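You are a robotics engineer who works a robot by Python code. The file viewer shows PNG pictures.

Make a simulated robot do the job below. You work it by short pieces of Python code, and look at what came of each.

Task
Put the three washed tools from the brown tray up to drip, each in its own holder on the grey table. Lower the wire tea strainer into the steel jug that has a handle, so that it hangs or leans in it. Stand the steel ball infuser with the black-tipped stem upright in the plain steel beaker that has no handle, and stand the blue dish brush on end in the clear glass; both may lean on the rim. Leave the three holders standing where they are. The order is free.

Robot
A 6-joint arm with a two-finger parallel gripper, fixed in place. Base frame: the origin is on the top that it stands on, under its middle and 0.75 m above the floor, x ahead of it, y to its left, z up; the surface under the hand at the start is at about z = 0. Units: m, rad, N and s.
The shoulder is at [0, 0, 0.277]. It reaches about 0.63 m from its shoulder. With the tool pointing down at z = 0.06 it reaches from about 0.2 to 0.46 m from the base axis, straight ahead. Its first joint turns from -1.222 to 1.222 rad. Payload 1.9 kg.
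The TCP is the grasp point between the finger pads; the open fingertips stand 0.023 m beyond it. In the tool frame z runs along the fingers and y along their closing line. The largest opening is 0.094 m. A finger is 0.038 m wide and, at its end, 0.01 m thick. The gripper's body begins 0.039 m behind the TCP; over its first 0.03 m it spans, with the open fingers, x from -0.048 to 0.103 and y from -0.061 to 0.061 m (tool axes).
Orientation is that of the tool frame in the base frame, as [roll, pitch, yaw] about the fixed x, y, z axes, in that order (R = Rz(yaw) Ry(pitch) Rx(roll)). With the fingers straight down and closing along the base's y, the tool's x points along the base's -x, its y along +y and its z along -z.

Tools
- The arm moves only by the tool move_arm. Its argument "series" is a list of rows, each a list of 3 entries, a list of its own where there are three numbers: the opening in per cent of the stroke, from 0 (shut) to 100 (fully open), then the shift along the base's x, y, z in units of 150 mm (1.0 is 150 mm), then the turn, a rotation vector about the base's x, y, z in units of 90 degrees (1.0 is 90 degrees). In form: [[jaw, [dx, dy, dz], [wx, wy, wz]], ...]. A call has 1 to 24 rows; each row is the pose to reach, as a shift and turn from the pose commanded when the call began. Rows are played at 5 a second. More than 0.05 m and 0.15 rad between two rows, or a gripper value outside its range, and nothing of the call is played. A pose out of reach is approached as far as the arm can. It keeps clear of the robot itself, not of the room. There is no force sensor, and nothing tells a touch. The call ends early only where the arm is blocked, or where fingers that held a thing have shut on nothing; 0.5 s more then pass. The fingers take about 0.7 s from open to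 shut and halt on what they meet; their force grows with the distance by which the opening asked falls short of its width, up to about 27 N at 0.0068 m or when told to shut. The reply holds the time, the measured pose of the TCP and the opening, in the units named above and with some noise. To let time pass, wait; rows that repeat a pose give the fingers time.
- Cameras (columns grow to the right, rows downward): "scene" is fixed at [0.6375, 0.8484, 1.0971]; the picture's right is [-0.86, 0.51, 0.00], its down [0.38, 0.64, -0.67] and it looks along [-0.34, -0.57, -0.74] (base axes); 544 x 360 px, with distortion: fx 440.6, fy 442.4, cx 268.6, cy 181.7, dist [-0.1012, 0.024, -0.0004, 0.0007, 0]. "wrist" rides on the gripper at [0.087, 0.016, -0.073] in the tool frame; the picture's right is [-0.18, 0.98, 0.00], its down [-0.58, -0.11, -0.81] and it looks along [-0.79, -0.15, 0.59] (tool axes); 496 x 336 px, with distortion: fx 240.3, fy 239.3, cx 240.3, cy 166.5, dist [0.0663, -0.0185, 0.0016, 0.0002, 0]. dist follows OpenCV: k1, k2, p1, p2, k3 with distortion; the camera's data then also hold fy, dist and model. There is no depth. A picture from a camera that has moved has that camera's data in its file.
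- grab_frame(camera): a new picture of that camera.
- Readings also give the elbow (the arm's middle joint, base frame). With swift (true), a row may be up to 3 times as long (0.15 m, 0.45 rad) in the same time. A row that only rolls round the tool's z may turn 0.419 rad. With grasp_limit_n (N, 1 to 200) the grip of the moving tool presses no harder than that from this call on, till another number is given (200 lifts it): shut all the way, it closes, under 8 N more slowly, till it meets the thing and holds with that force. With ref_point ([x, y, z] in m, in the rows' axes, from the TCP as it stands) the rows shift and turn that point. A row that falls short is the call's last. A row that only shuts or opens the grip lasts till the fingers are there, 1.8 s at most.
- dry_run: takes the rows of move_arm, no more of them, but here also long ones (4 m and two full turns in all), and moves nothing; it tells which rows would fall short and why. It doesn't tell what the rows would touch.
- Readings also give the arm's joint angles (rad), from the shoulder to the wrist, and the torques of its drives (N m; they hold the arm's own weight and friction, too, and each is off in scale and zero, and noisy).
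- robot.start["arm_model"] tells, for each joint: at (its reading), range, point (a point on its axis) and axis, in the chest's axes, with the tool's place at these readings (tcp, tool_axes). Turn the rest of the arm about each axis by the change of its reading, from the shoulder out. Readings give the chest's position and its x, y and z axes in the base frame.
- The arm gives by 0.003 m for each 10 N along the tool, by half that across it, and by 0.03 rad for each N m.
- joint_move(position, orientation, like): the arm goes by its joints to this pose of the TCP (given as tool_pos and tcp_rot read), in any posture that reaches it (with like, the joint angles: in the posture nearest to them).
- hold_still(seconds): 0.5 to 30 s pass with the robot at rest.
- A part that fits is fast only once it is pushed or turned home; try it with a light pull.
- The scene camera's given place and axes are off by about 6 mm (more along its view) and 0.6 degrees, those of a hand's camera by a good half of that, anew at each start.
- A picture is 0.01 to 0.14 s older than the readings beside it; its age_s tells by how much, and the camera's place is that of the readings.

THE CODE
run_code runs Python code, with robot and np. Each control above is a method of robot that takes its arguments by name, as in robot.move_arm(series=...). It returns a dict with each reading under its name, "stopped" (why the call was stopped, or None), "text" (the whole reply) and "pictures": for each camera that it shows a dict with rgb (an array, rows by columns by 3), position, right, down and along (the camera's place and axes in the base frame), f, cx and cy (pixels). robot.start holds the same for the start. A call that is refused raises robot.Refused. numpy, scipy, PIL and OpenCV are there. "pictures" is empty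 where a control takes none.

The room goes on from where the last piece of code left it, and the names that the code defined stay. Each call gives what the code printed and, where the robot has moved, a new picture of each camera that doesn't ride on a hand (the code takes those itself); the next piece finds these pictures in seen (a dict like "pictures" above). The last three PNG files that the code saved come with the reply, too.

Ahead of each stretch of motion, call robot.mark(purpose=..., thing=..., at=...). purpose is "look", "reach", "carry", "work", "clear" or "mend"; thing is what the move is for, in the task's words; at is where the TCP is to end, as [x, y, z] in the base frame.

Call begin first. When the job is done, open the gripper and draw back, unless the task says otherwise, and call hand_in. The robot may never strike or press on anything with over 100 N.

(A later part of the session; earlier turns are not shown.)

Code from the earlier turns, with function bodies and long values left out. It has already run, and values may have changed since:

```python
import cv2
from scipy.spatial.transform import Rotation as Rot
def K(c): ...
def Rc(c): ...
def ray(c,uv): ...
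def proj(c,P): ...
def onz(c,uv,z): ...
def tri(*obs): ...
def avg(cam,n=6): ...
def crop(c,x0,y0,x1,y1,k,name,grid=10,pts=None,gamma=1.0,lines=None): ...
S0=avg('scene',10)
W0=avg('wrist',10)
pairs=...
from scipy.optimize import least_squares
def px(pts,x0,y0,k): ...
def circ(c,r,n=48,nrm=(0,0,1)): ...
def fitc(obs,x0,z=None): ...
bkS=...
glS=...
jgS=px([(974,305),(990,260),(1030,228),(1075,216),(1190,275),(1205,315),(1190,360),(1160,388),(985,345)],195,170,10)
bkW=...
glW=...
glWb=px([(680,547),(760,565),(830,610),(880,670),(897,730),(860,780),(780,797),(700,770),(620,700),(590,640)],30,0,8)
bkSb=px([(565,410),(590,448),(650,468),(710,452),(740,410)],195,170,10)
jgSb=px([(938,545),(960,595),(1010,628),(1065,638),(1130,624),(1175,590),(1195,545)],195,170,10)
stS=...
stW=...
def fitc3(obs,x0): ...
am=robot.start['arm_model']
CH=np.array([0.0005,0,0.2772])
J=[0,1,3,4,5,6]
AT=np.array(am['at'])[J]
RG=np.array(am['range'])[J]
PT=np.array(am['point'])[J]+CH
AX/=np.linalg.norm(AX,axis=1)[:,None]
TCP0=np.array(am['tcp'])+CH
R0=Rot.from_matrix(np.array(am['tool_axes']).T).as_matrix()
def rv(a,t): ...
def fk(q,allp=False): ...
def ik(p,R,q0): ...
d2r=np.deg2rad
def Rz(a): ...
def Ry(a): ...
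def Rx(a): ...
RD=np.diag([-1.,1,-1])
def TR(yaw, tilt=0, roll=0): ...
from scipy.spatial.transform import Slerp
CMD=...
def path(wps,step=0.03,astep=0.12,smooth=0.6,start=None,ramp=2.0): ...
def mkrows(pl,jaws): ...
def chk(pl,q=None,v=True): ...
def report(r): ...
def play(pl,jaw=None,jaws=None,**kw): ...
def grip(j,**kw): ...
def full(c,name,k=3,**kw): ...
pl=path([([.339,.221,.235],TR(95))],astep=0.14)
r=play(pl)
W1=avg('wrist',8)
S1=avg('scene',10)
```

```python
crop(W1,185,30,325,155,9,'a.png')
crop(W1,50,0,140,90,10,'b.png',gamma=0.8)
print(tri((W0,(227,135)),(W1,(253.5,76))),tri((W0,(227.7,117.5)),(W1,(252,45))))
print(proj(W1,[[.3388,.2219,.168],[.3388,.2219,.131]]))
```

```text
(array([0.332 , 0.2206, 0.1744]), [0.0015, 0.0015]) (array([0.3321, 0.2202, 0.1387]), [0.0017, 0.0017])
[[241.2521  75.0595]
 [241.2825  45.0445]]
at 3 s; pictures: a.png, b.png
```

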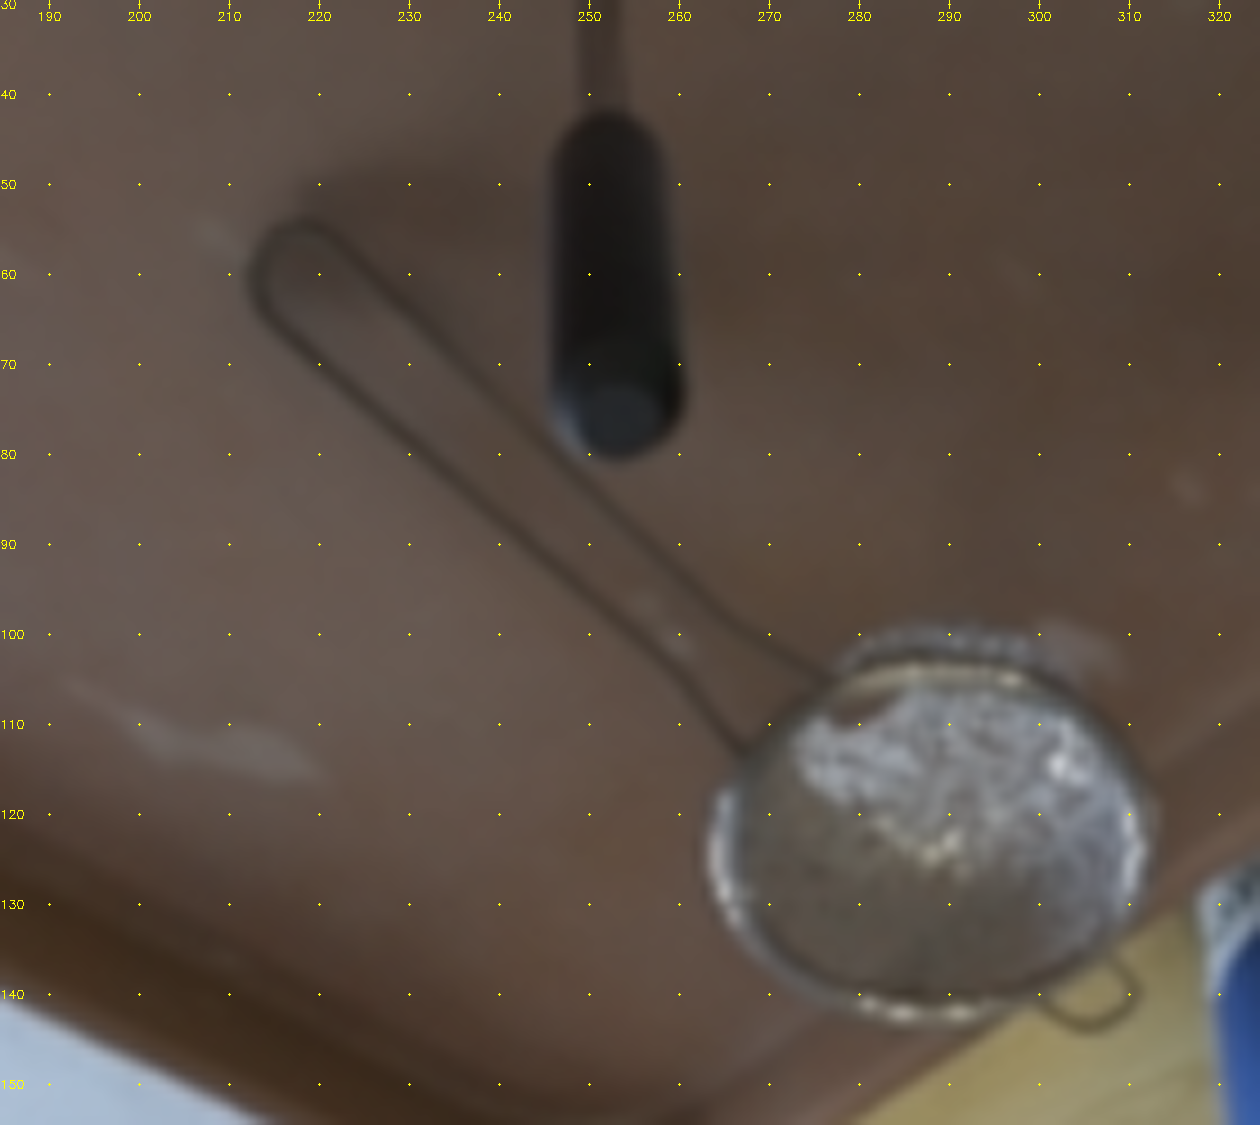

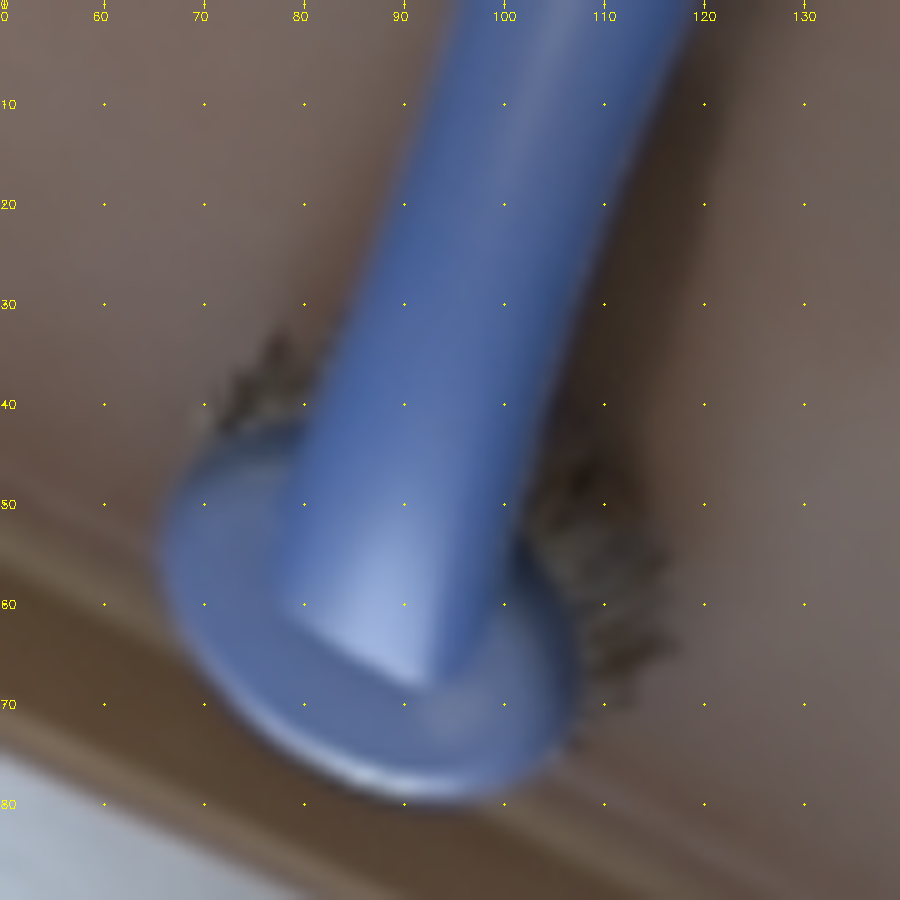

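```python
def toolpose(r): return np.array(r['tool_pos']),Rot.from_euler('xyz',r['tcp_rot']).as_matrix()
p1,R1=toolpose(r)
fc=np.array([[.019,-.047,.023],[-.019,-.047,.023],[.019,.047,.023],[-.019,.047,.023]])
print(proj(W1,p1+fc@R1.T))
CAMS={'S':S0,'W0':W0,'W1':W1}
PTS={k:{'S':a,'W0':b} for k,(a,b) in pairs.items() if k not in('strc','head')}
PTS['tiptop']={'S':(244.2,223.6),'W0':(227,134.8),'W1':(253.1,75.5)}
PTS['tipbot']={'S':(244.5,231.5),'W0':(227.7,118),'W1':(252,44.5)}
PTS['strend']['W1']=(214.3,56.5)
PTS['stain3']['W1']=(207,112.3)
PTS['j1']={'W0':(315.6,42.8),'W1':(276.7,105.2)}
PTS['j2']={'W0':(324,49.2),'W1':(267.3,113.3)}
stW1=px([(719,850),(728,790),(765,735),(830,690),(920,673),(1010,680),(1075,720),(1120,780),(1136,850),(1122,920),(1070,980),(965,1012),(905,1013),(830,990),(770,955),(732,910)],185,30,9)
CIR={'beaker':({'S':bkS,'W0':bkW},[.212,.08,.115,.033]),'glass':({'S':glS,'W0':glW},[.333,.018,.09,.039]),'jug':({'S':jgS},[.132,.2,.11,.034])}
BASE={'beaker':{'S':bkSb},'glass':{'W0':glWb[:5]},'jug':{'S':jgSb}}
RING={'S':stS,'W0':stW,'W1':stW1}
ZK={'stain':.003,'stain2':.003,'stain3':.003}
TOOLOBS=[]
def adj(c,x):
    d=dict(c);R=Rc(c);Rn=Rot.from_rotvec(x[3:]).as_matrix()@R
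    d['position']=c['position']+R.T@x[:3];d['right'],d['down'],d['along']=Rn;return d
def rays(c,uvs):
    p=cv2.undistortPointsIter(np.array(uvs,float)[:,None],K(c),np.array(c['dist'],float),None,None,(3,30,1e-10))[:,0]
    d=np.c_[p,np.ones(len(p))]@Rc(c);return d/np.linalg.norm(d,axis=1)[:,None]
def cres(c,uvs,cen,rad,n=(0,0,1.)):
    n=np.array(n);d=rays(c,uvs);o=c['position'];t=((cen-o)@n)/(d@n);P=o+t[:,None]*d-cen
    Q=cen+P/np.linalg.norm(P,axis=1)[:,None]*rad
    tg=np.cross(n,P);m=np.cross(tg,Q-o);m/=np.linalg.norm(m,axis=1)[:,None]
    return (m*d).sum(1)*c['f']
def BA(v=True):
    names=[];x0=[];ix={}
    def add(k,val): ix[k]=slice(len(x0),len(x0)+len(val));x0.extend(val)
    add('S',[0]*6);add('W',[0]*6)
    for k in CAMS:
        if k!='S': add(k,[0]*6)
    for k,o in PTS.items(): add('p'+k,list(tri(*[(CAMS[c],uv) for c,uv in o.items()])[0]))
    for k,(o,x) in CIR.items(): add('c'+k,list(x)+[.033])
    add('ring',[.29,.396,.03,.034,.15,-.15])
    def cams(x): return {k:adj(c,x[ix['S']] if k=='S' else x[ix['W']]+x[ix[k]]) for k,c in CAMS.items()}
    def f(x):
        C=cams(x);o=[x[ix['S']]/np.array([.004,.004,.007,.007,.007,.007]),x[ix['W']]/np.array([.002,.002,.004,.004,.004,.004])]
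        for k in CAMS:
            if k!='S': o.append(x[ix[k]]/np.array([.0008]*3+[.002]*3))
        for k,ob in PTS.items():
            for c,uv in ob.items(): o.append((proj(C[c],x[ix['p'+k]])[0]-uv)/(1.2 if k.startswith('stain') else .6))
            if k in ZK: o.append([(x[ix['p'+k]][2]-ZK[k])/.002])
        for k,(ob,_) in CIR.items():
            y=x[ix['c'+k]]
            for c,uvs in ob.items(): o.append(cres(C[c],uvs,y[:3],y[3])/.6)
            for c,uvs in BASE[k].items(): o.append(cres(C[c],uvs,np.r_[y[:2],0.002],y[4])/1.)
        y=x[ix['ring']]
        for c,uvs in RING.items(): o.append(cres(C[c],uvs,y[:3],y[3],[y[4],y[5],1])/.6)
        for c,P,uv,s in TOOLOBS: o.append((proj(C[c],P)[0]-uv)/s)
        return np.concatenate(o)
    r=least_squares(f,np.array(x0,float),x_scale=.003,loss='soft_l1',max_nfev=30)
    sd=np.sqrt(np.diag(np.linalg.inv(r.jac.T@r.jac)))
    if v:
        for k in ix: print(k,r.x[ix[k]],'sd',sd[ix[k]])
        print('rms',np.sqrt(np.mean(r.fun**2)),np.abs(r.fun).max())
    return {k:r.x[ix[k]] for k in ix},cams(r.x)
X,C=BA()
```

```text
[[140.8218 106.9504]
 [172.5689 154.3753]
 [339.1102  75.4586]
 [329.1418 134.9724]]
S [ 0.0002 -0.001  -0.0056 -0.0058 -0.0023  0.0051] sd [0.0036 0.0038 0.0078 0.0032 0.0032 0.0049]
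W [-0.0012 -0.0015  0.0017 -0.0029  0.001  -0.0009] sd [0.0014 0.0019 0.0027 0.0037 0.0034 0.0034]
W0 [-0.0001 -0.0005  0.0002 -0.0009  0.0005 -0.0006] sd [0.0008 0.001  0.0008 0.0022 0.002  0.002 ]
W1 [-0.0001  0.0002 -0.0001  0.0002 -0.0003  0.0003] sd [0.0008 0.0008 0.0008 0.0019 0.0019 0.002 ]
pball [0.3332 0.2206 0.0217] sd [0.002  0.0019 0.0032]
ptiptop [0.3327 0.2199 0.1706] sd [0.0012 0.0014 0.002 ]
ptipbot [0.3326 0.2191 0.1352] sd [0.0012 0.0014 0.0022]
phole [0.3785 0.1236 0.0172] sd [0.0021 0.0024 0.0031]
pstrend [0.3827 0.2957 0.0039] sd [0.0016 0.0016 0.0027]
pstrbot [0.292  0.3862 0.0018] sd [0.0017 0.0017 0.003 ]
pstain [0.4704 0.0984 0.0029] sd [0.0033 0.0034 0.0019]
pstain2 [0.5205 0.1799 0.0025] sd [0.0035 0.0032 0.0019]
pstain3 [0.4113 0.3858 0.0032] sd [0.0021 0.0022 0.0018]
pj1 [0.3031 0.361  0.0301] sd [0.0015 0.0016 0.0026]
pj2 [0.3164 0.3748 0.0297] sd [0.0015 0.0017 0.0026]
cbeaker [0.2063 0.0793 0.1194 0.0328 0.0294] sd [0.0017 0.0024 0.0025 0.0004 0.002 ]
cglass [0.3264 0.0155 0.0899 0.0385 0.0284] sd [0.0019 0.0028 0.0025 0.0005 0.0022]
cjug [0.1228 0.1935 0.1109 0.0342 0.0401] sd [0.003  0.0037 0.0048 0.0008 0.0024]
ring [ 0.2869  0.3927  0.0374  0.0344  0.1714 -0.1729] sd [0.0013 0.0015 0.0021 0.0004 0.0257 0.0225]
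rms 0.46832481343762394 2.226706477795958
at 3 s; pictures: none, as the robot has not moved
```

```python
robot.mark(purpose='reach',thing='steel ball infuser',at=[.333,.2195,.160])
pl=path([([.333,.2195,.205],TR(95)),([.333,.2195,.160],TR(95))],step=0.02)
r=play(pl,jaw=32)
W2=avg('wrist',6);r2=r
r=grip(0,grasp_limit_n=15)
W3=avg('wrist',4);r3=r
full(W2,'a.png');full(W3,'b.png',k=2)
```

```text
stopped None t 5.2 pos [0.3321, 0.2197, 0.1606] err [-0.0009  0.0002  0.0006] rerr [-0.0038 -0.0029  0.0025] grip 0.0302 q [-0.586  0.897  1.264 -0.318  1.15  -1.386] tau [0.66, -8.16, 0.03, -2.6, 0.02, -0.02, 0.04]
stopped None t 6.7 pos [0.3321, 0.2197, 0.1605] err [-0.0009  0.0002  0.0005] rerr [-0.0038 -0.0029  0.0025] grip 0.0094 q [-0.586  0.897  1.264 -0.318  1.15  -1.386] tau [0.53, -8.71, 0.22, -2.91, -0.03, 0.06, 0.05]
at 7 s; pictures: scene, a.png, b.png
```

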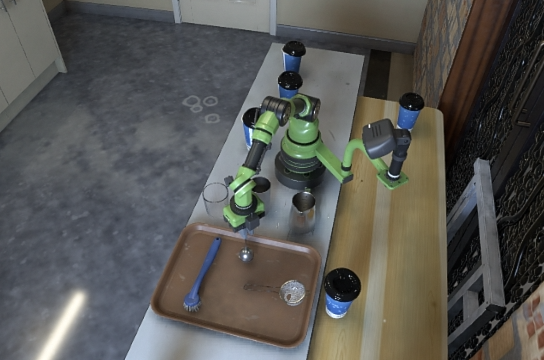

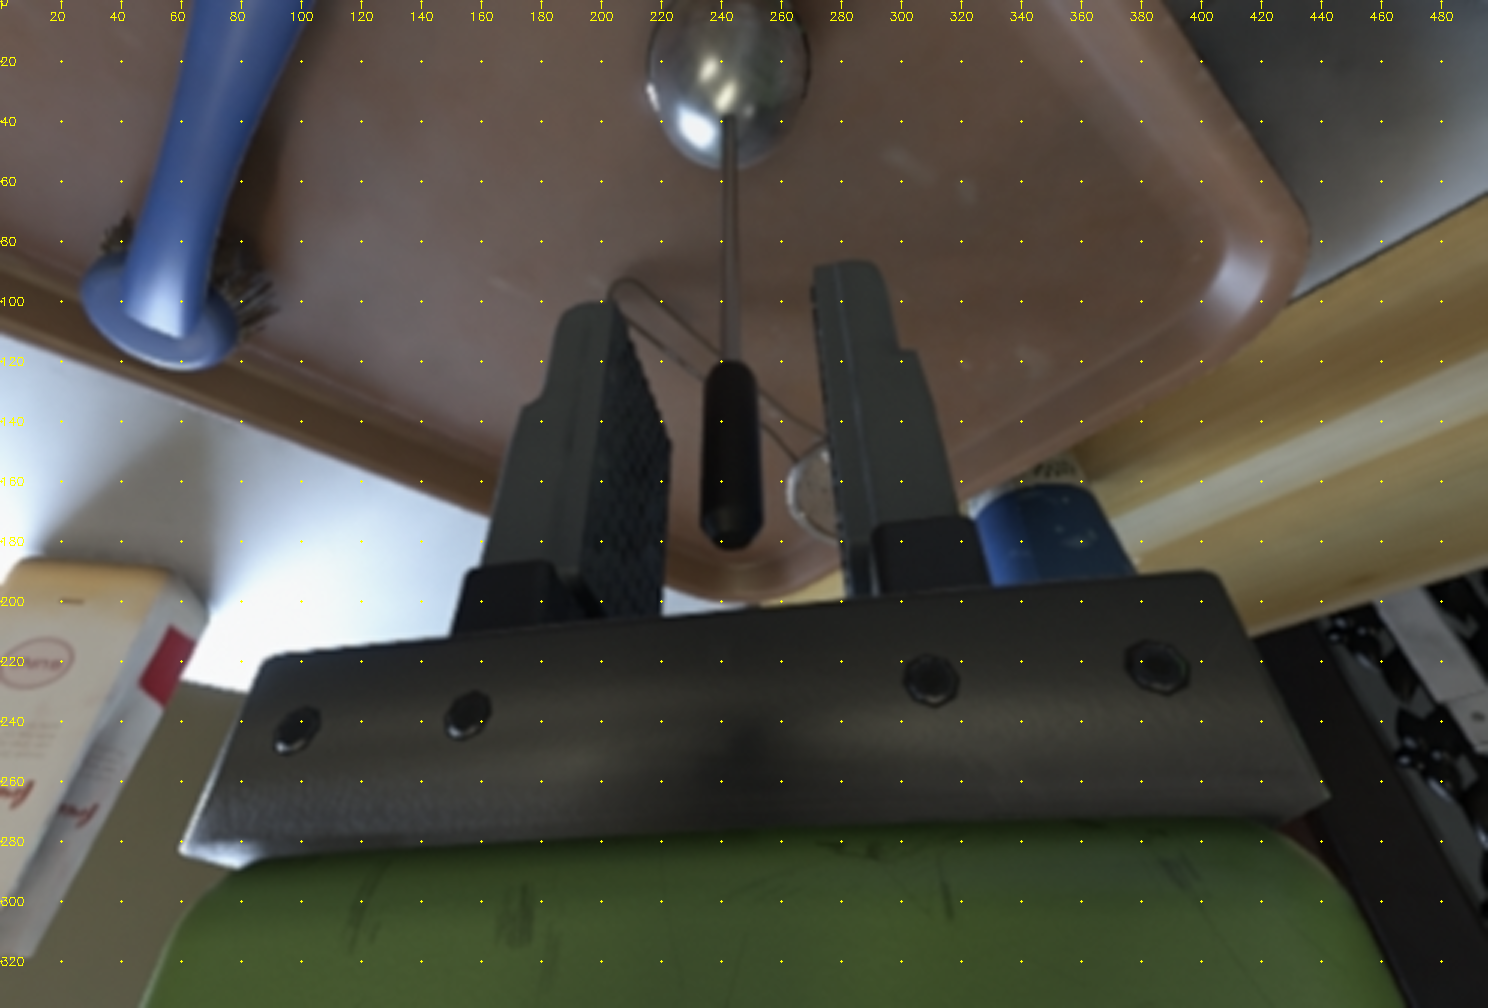

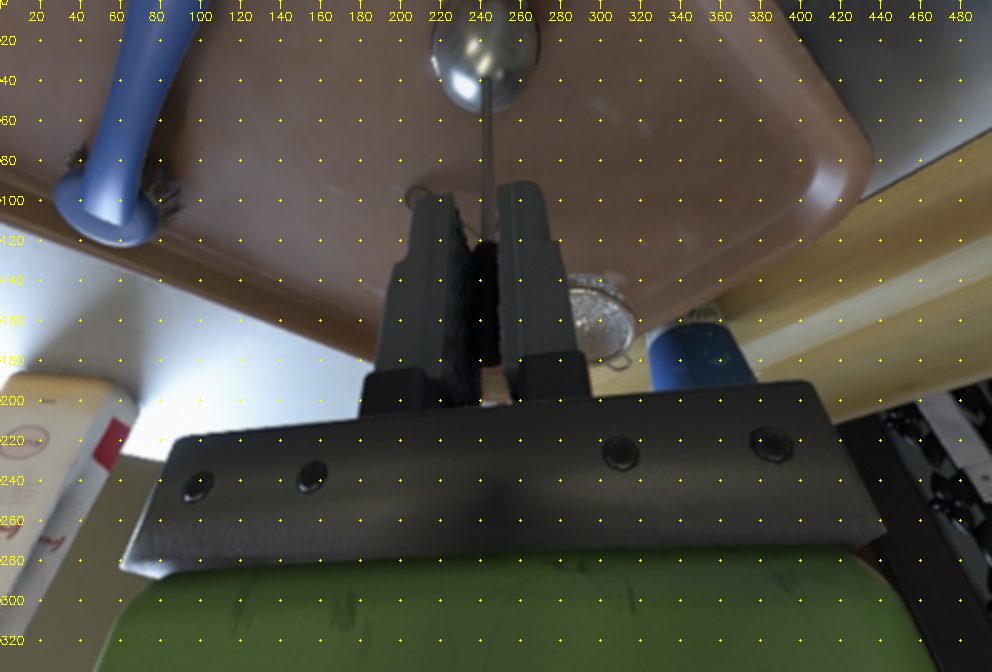

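```python
robot.mark(purpose='carry',thing='steel ball infuser',at=[.2063,.0793,.163])
pl=path([([.330,.216,.22],TR(95)),([.27,.15,.305],TR(95)),([.2063,.0793,.305],TR(95))],step=0.035)
chk(pl,v=False)
r=play(pl)
W4=avg('wrist',8);r4=r;S4=avg('scene',6)
full(W4,'a.png');crop(W4,190,0,400,150,7,'b.png')
```

```text
stopped None t 9.1 pos [0.2074, 0.0802, 0.3047] err [ 0.0011  0.0009 -0.0003] rerr [-0.0018 -0.0028  0.0025] grip 0.0094 q [-0.372  0.01   1.99  -0.382  1.346 -1.667] tau [1.02, -3.77, 0.03, -3.01, -0.11, 0.13, 0.01]
at 9 s; pictures: scene, a.png, b.png
```

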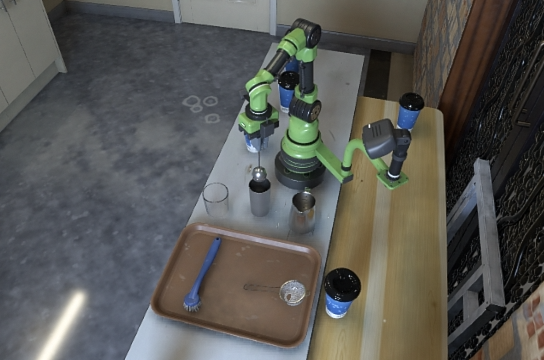

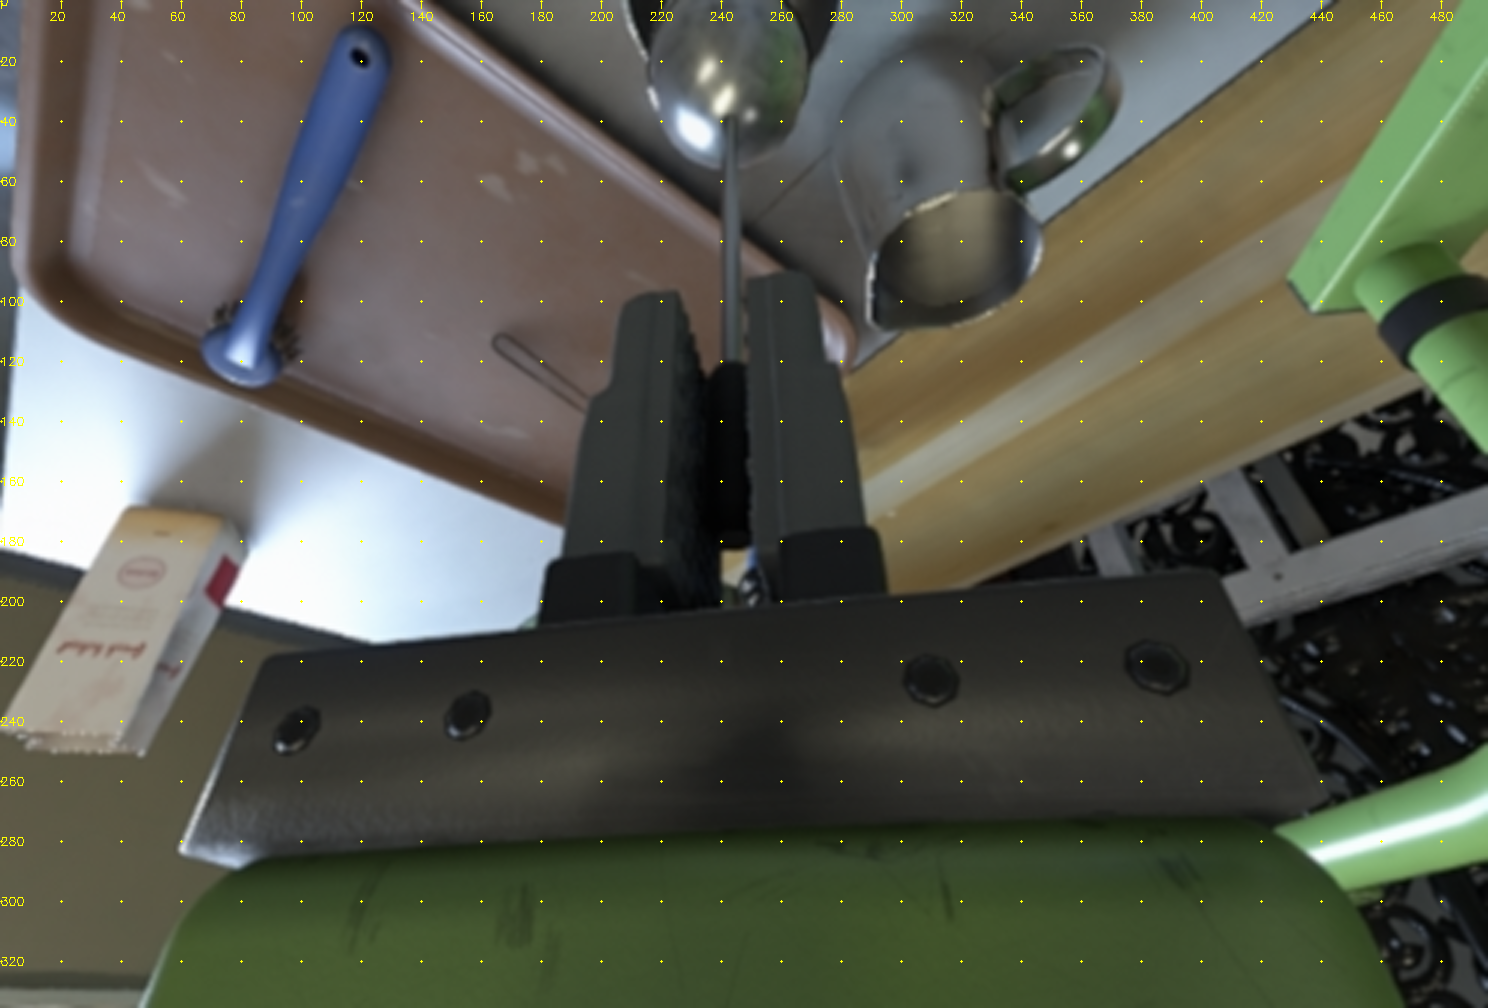

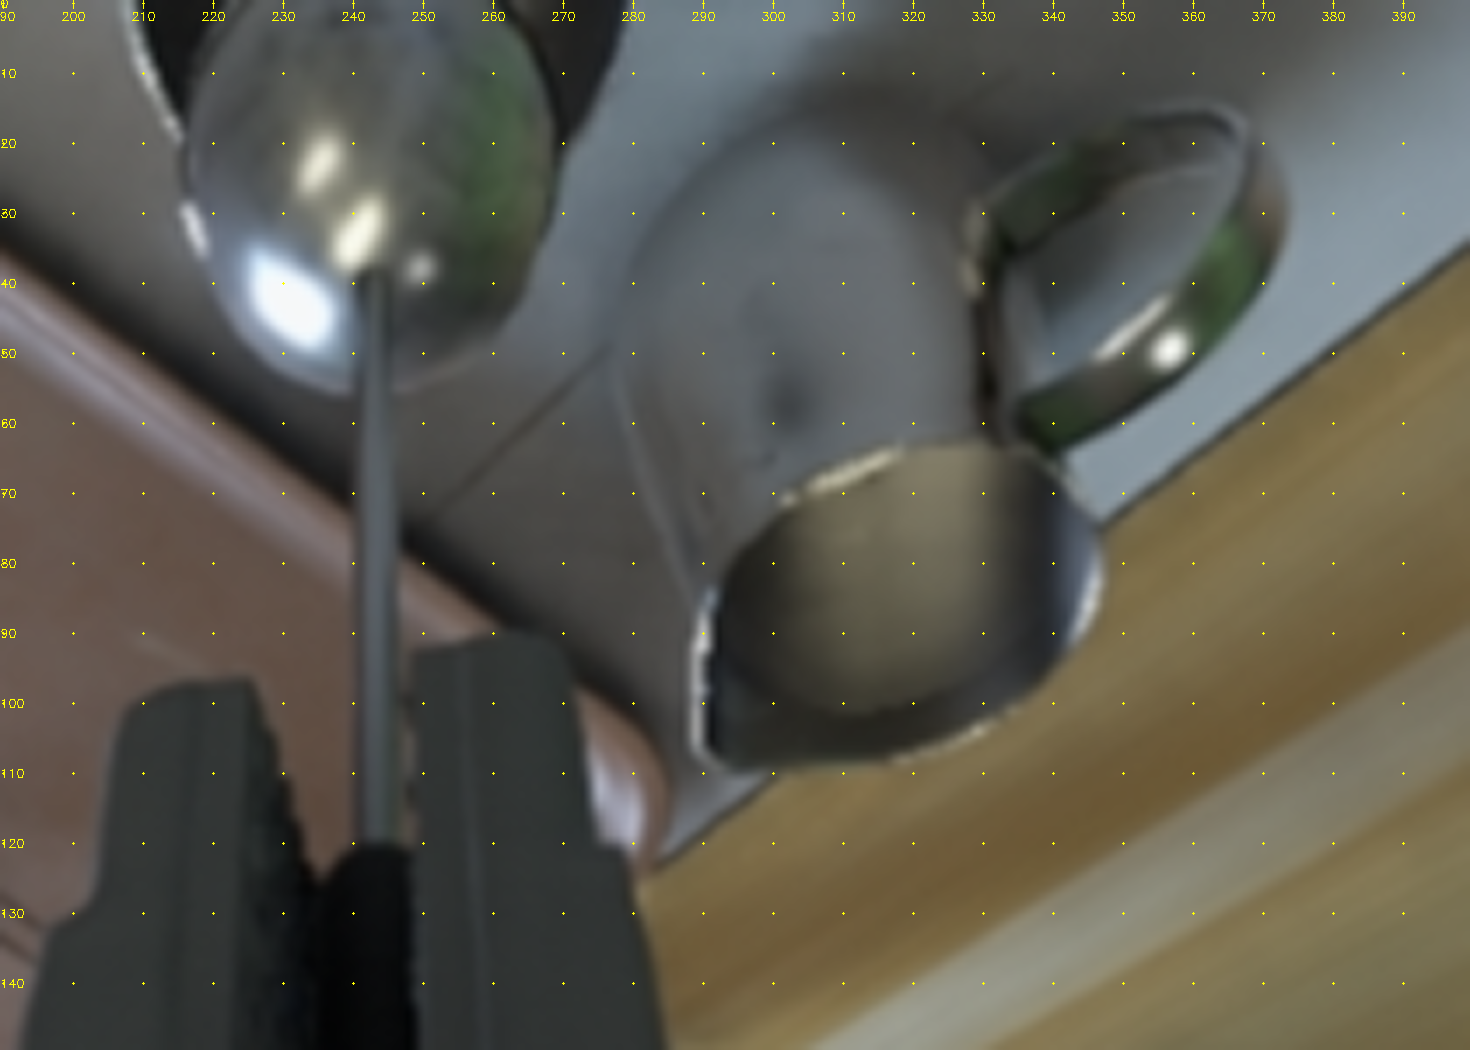

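```python
CAMS['W2']=W2;CAMS['W4']=W4
PTS['tiptop']['W2']=(243.5,176);PTS['tipbot']['W2']=(243,124.5)
PTS['hole']['W4']=(119.8,18.7);PTS['strend']['W4']=(164.8,112.5);PTS['stain3']['W4']=(167,143);PTS['stain2']['W4']=(55,62)
PTS['strend']['W2']=(204.8,94.3)
PTS['spout']={'S':(300.8,212),'W4':(290.7,108.7)}
CIR['jug'][0]['W4']=px([(740,540),(790,497),(850,468),(910,449),(980,443),(1040,460),(1080,500),(1100,555),(1090,610),(1055,670),(1000,721),(940,749)],190,0,7)
CIR['jug'][0]['S']=px([(310,425),(325,375),(370,333),(430,308),(500,306),(570,330),(620,380),(639,435),(628,490),(320,475)],270,170,14)
BASE['jug']['W4']=px([(615,320),(640,245),(700,170),(770,125),(850,105),(930,115)],190,0,7)
CIR['beaker'][0]['W4']=px([(128,10),(148,75),(178,130),(628,10),(605,85),(570,145)],190,0,7)
X,C=BA()
crop(adj(S4,X['S']),235,140,290,225,12,'a.png',pts=[r4['tool_pos'],np.array(r4['tool_pos'])-[0,0,.138]],lines=[circ(X['cbeaker'][:3],X['cbeaker'][3])])
crop(W4,55,0,145,135,8,'b.png')
```

```text
S [ 0.0007 -0.0005 -0.0077 -0.0065 -0.0021  0.0059] sd [0.0035 0.0037 0.0067 0.003  0.0029 0.0046]
W [-0.0004 -0.0008  0.0001 -0.0033  0.0033 -0.0012] sd [0.0012 0.0016 0.0021 0.0032 0.0038 0.0031]
W0 [-0.     -0.0007  0.0004 -0.0014  0.0002 -0.0006] sd [0.0008 0.001  0.0009 0.0024 0.0019 0.0019]
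W1 [-0.0003  0.0003  0.0001  0.0005 -0.0009  0.0001] sd [0.0007 0.0007 0.0008 0.0018 0.002  0.002 ]
W2 [ 0.0005  0.0002 -0.0002  0.0004 -0.      0.0002] sd [0.0007 0.0007 0.0008 0.0019 0.0019 0.002 ]
W4 [-0.0002 -0.0001 -0.0002 -0.0004  0.0017 -0.    ] sd [0.0008 0.0007 0.0008 0.0018 0.0023 0.0019]
pball [0.3328 0.2207 0.0214] sd [0.0019 0.0017 0.0031]
ptiptop [0.3323 0.2201 0.1701] sd [0.001  0.0012 0.0018]
ptipbot [0.3323 0.2195 0.1366] sd [0.001  0.0013 0.0018]
phole [0.3778 0.1232 0.0166] sd [0.0015 0.0015 0.0022]
pstrend [0.3823 0.2959 0.0036] sd [0.0013 0.0015 0.0023]
pstrbot [0.2915 0.3867 0.0019] sd [0.0016 0.0016 0.0027]
pstain [0.4701 0.098  0.0028] sd [0.0032 0.0032 0.0019]
pstain2 [0.5197 0.1809 0.0027] sd [0.0026 0.0023 0.0018]
pstain3 [0.411  0.3862 0.0031] sd [0.002  0.0022 0.0017]
pj1 [0.3028 0.3616 0.03  ] sd [0.0014 0.0015 0.0023]
pj2 [0.3161 0.3754 0.0296] sd [0.0014 0.0016 0.0023]
pspout [0.1517 0.223  0.1068] sd [0.0015 0.0018 0.0023]
cbeaker [0.2057 0.0785 0.1187 0.033  0.0298] sd [0.0012 0.0016 0.0018 0.0003 0.0019]
cglass [0.3261 0.0146 0.0895 0.0387 0.029 ] sd [0.0016 0.0022 0.0021 0.0005 0.002 ]
cjug [0.1206 0.1912 0.1087 0.0347 0.0424] sd [0.0015 0.0015 0.0019 0.0005 0.0011]
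ring [ 0.2865  0.3933  0.0375  0.0345  0.1726 -0.1752] sd [0.0012 0.0014 0.0018 0.0003 0.026  0.0223]
rms 0.4963965962358957 2.8729189070174264
at 9 s; pictures: a.png, b.png
```

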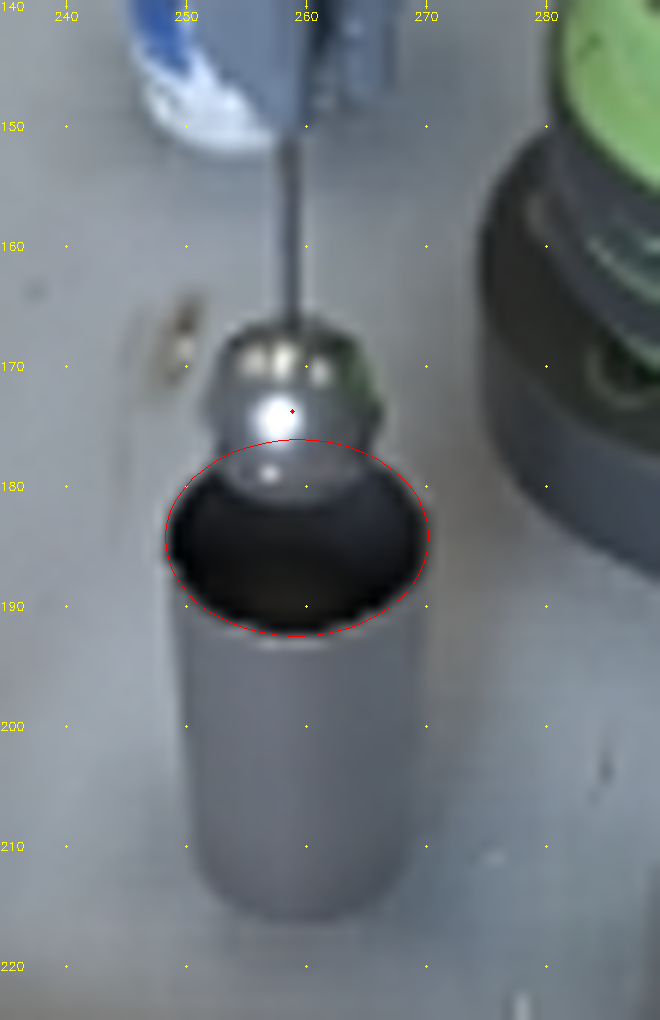

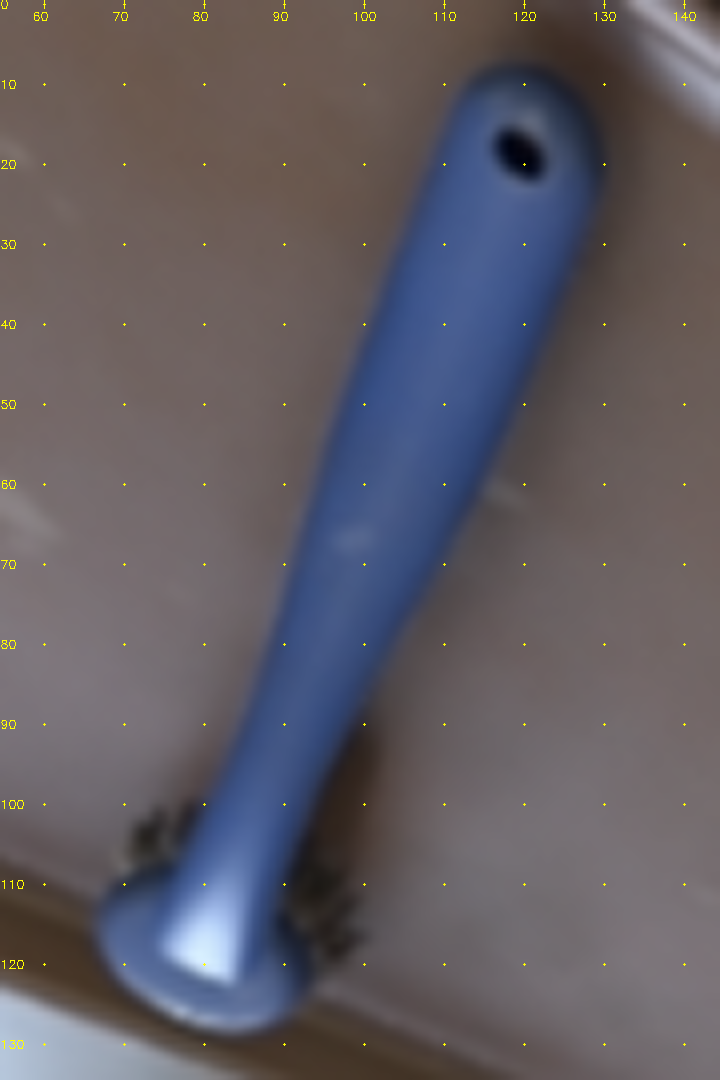

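```python
robot.mark(purpose='carry',thing='steel ball infuser',at=[.2055,.0785,.161])
pl=path([([.2055,.0785,.27],TR(95)),([.2055,.0785,.18],TR(95)),([.2055,.0785,.161],TR(95),0.01)],step=0.028)
r=play(pl)
W5=avg('wrist',6);r5=r;S5=avg('scene',4)
full(W5,'a.png');crop(adj(S5,X['S']),235,140,290,225,10,'b.png',lines=[circ(X['cbeaker'][:3],X['cbeaker'][3])])
```

```text
stopped None t 11.3 pos [0.204, 0.0791, 0.1613] err [-0.0015  0.0006  0.0003] rerr [-0.0038 -0.0029  0.0025] grip 0.0094 q [-0.37   0.384  2.367 -0.124  0.454 -1.398] tau [0.61, -4.55, 0.06, -1.29, 0.07, -0.04, 0.03]
at 11 s; pictures: scene, a.png, b.png
```

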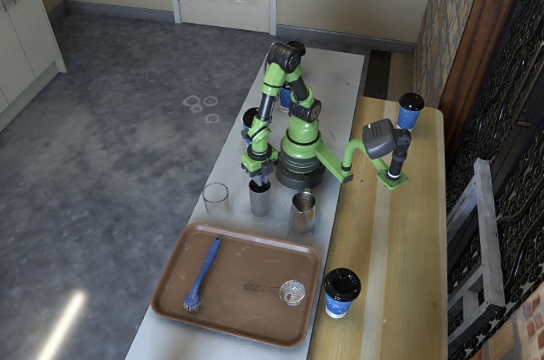

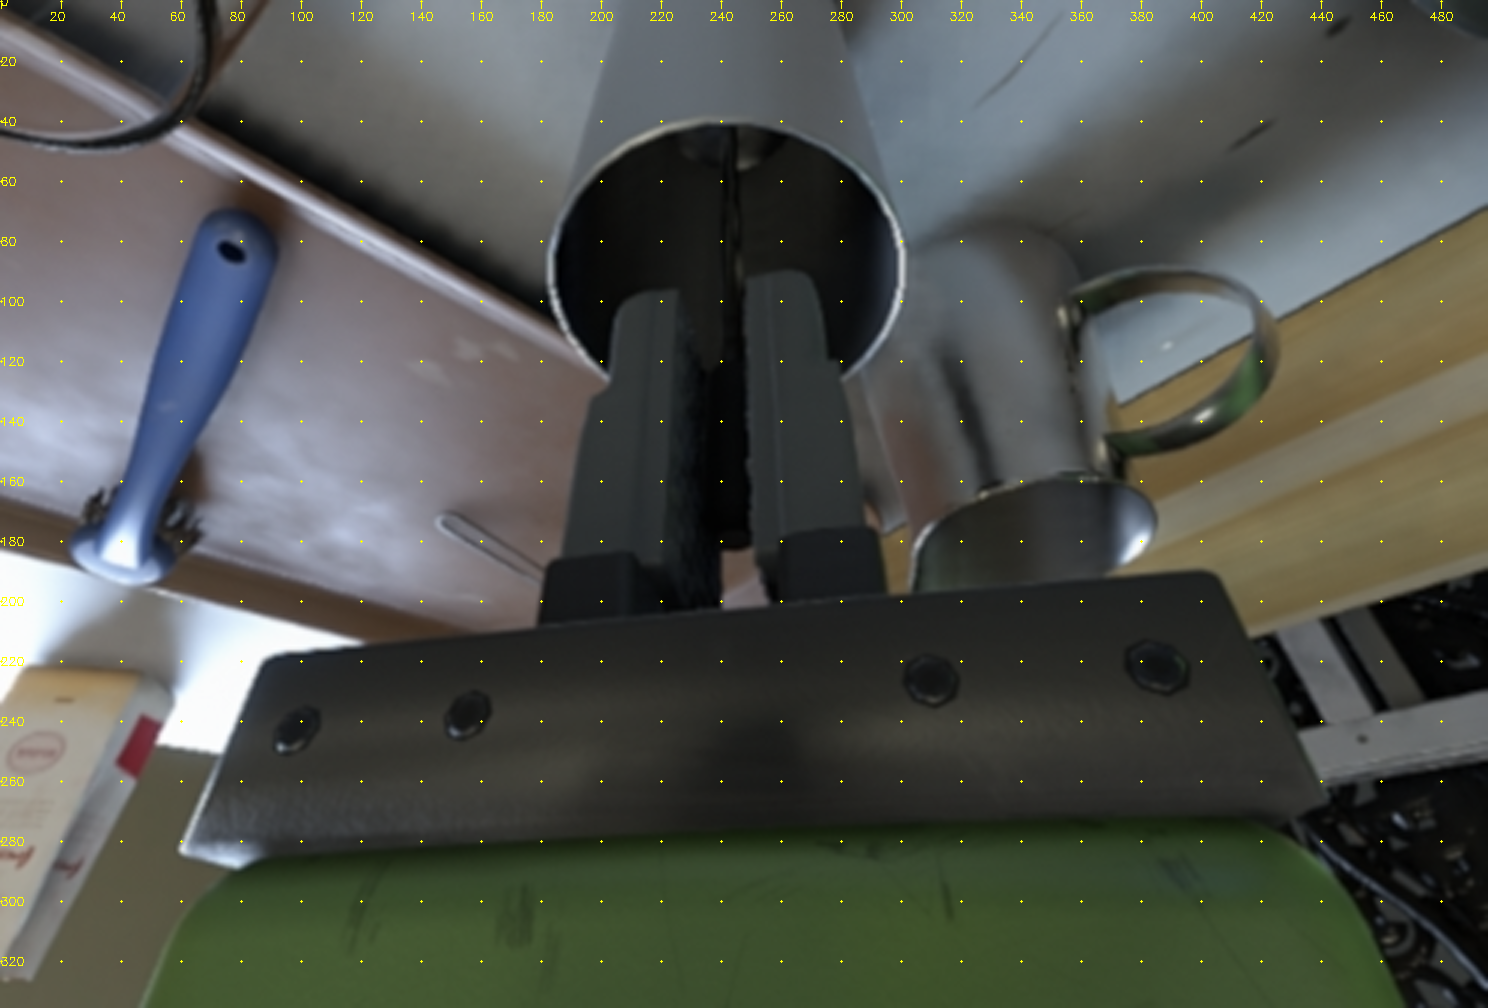

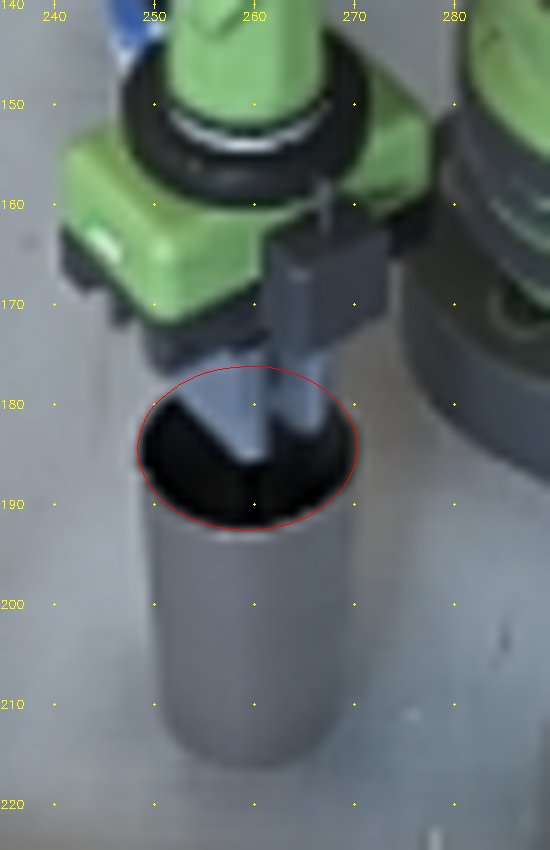

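```python
crop(W5,280,60,430,205,8,'a.png',gamma=.8)
crop(W5,0,0,110,205,6,'b.png',gamma=.8)
crop(W0,175,85,295,165,12,'c.png',gamma=.7)
```

```text
at 11 s; pictures: a.png, b.png, c.png
```

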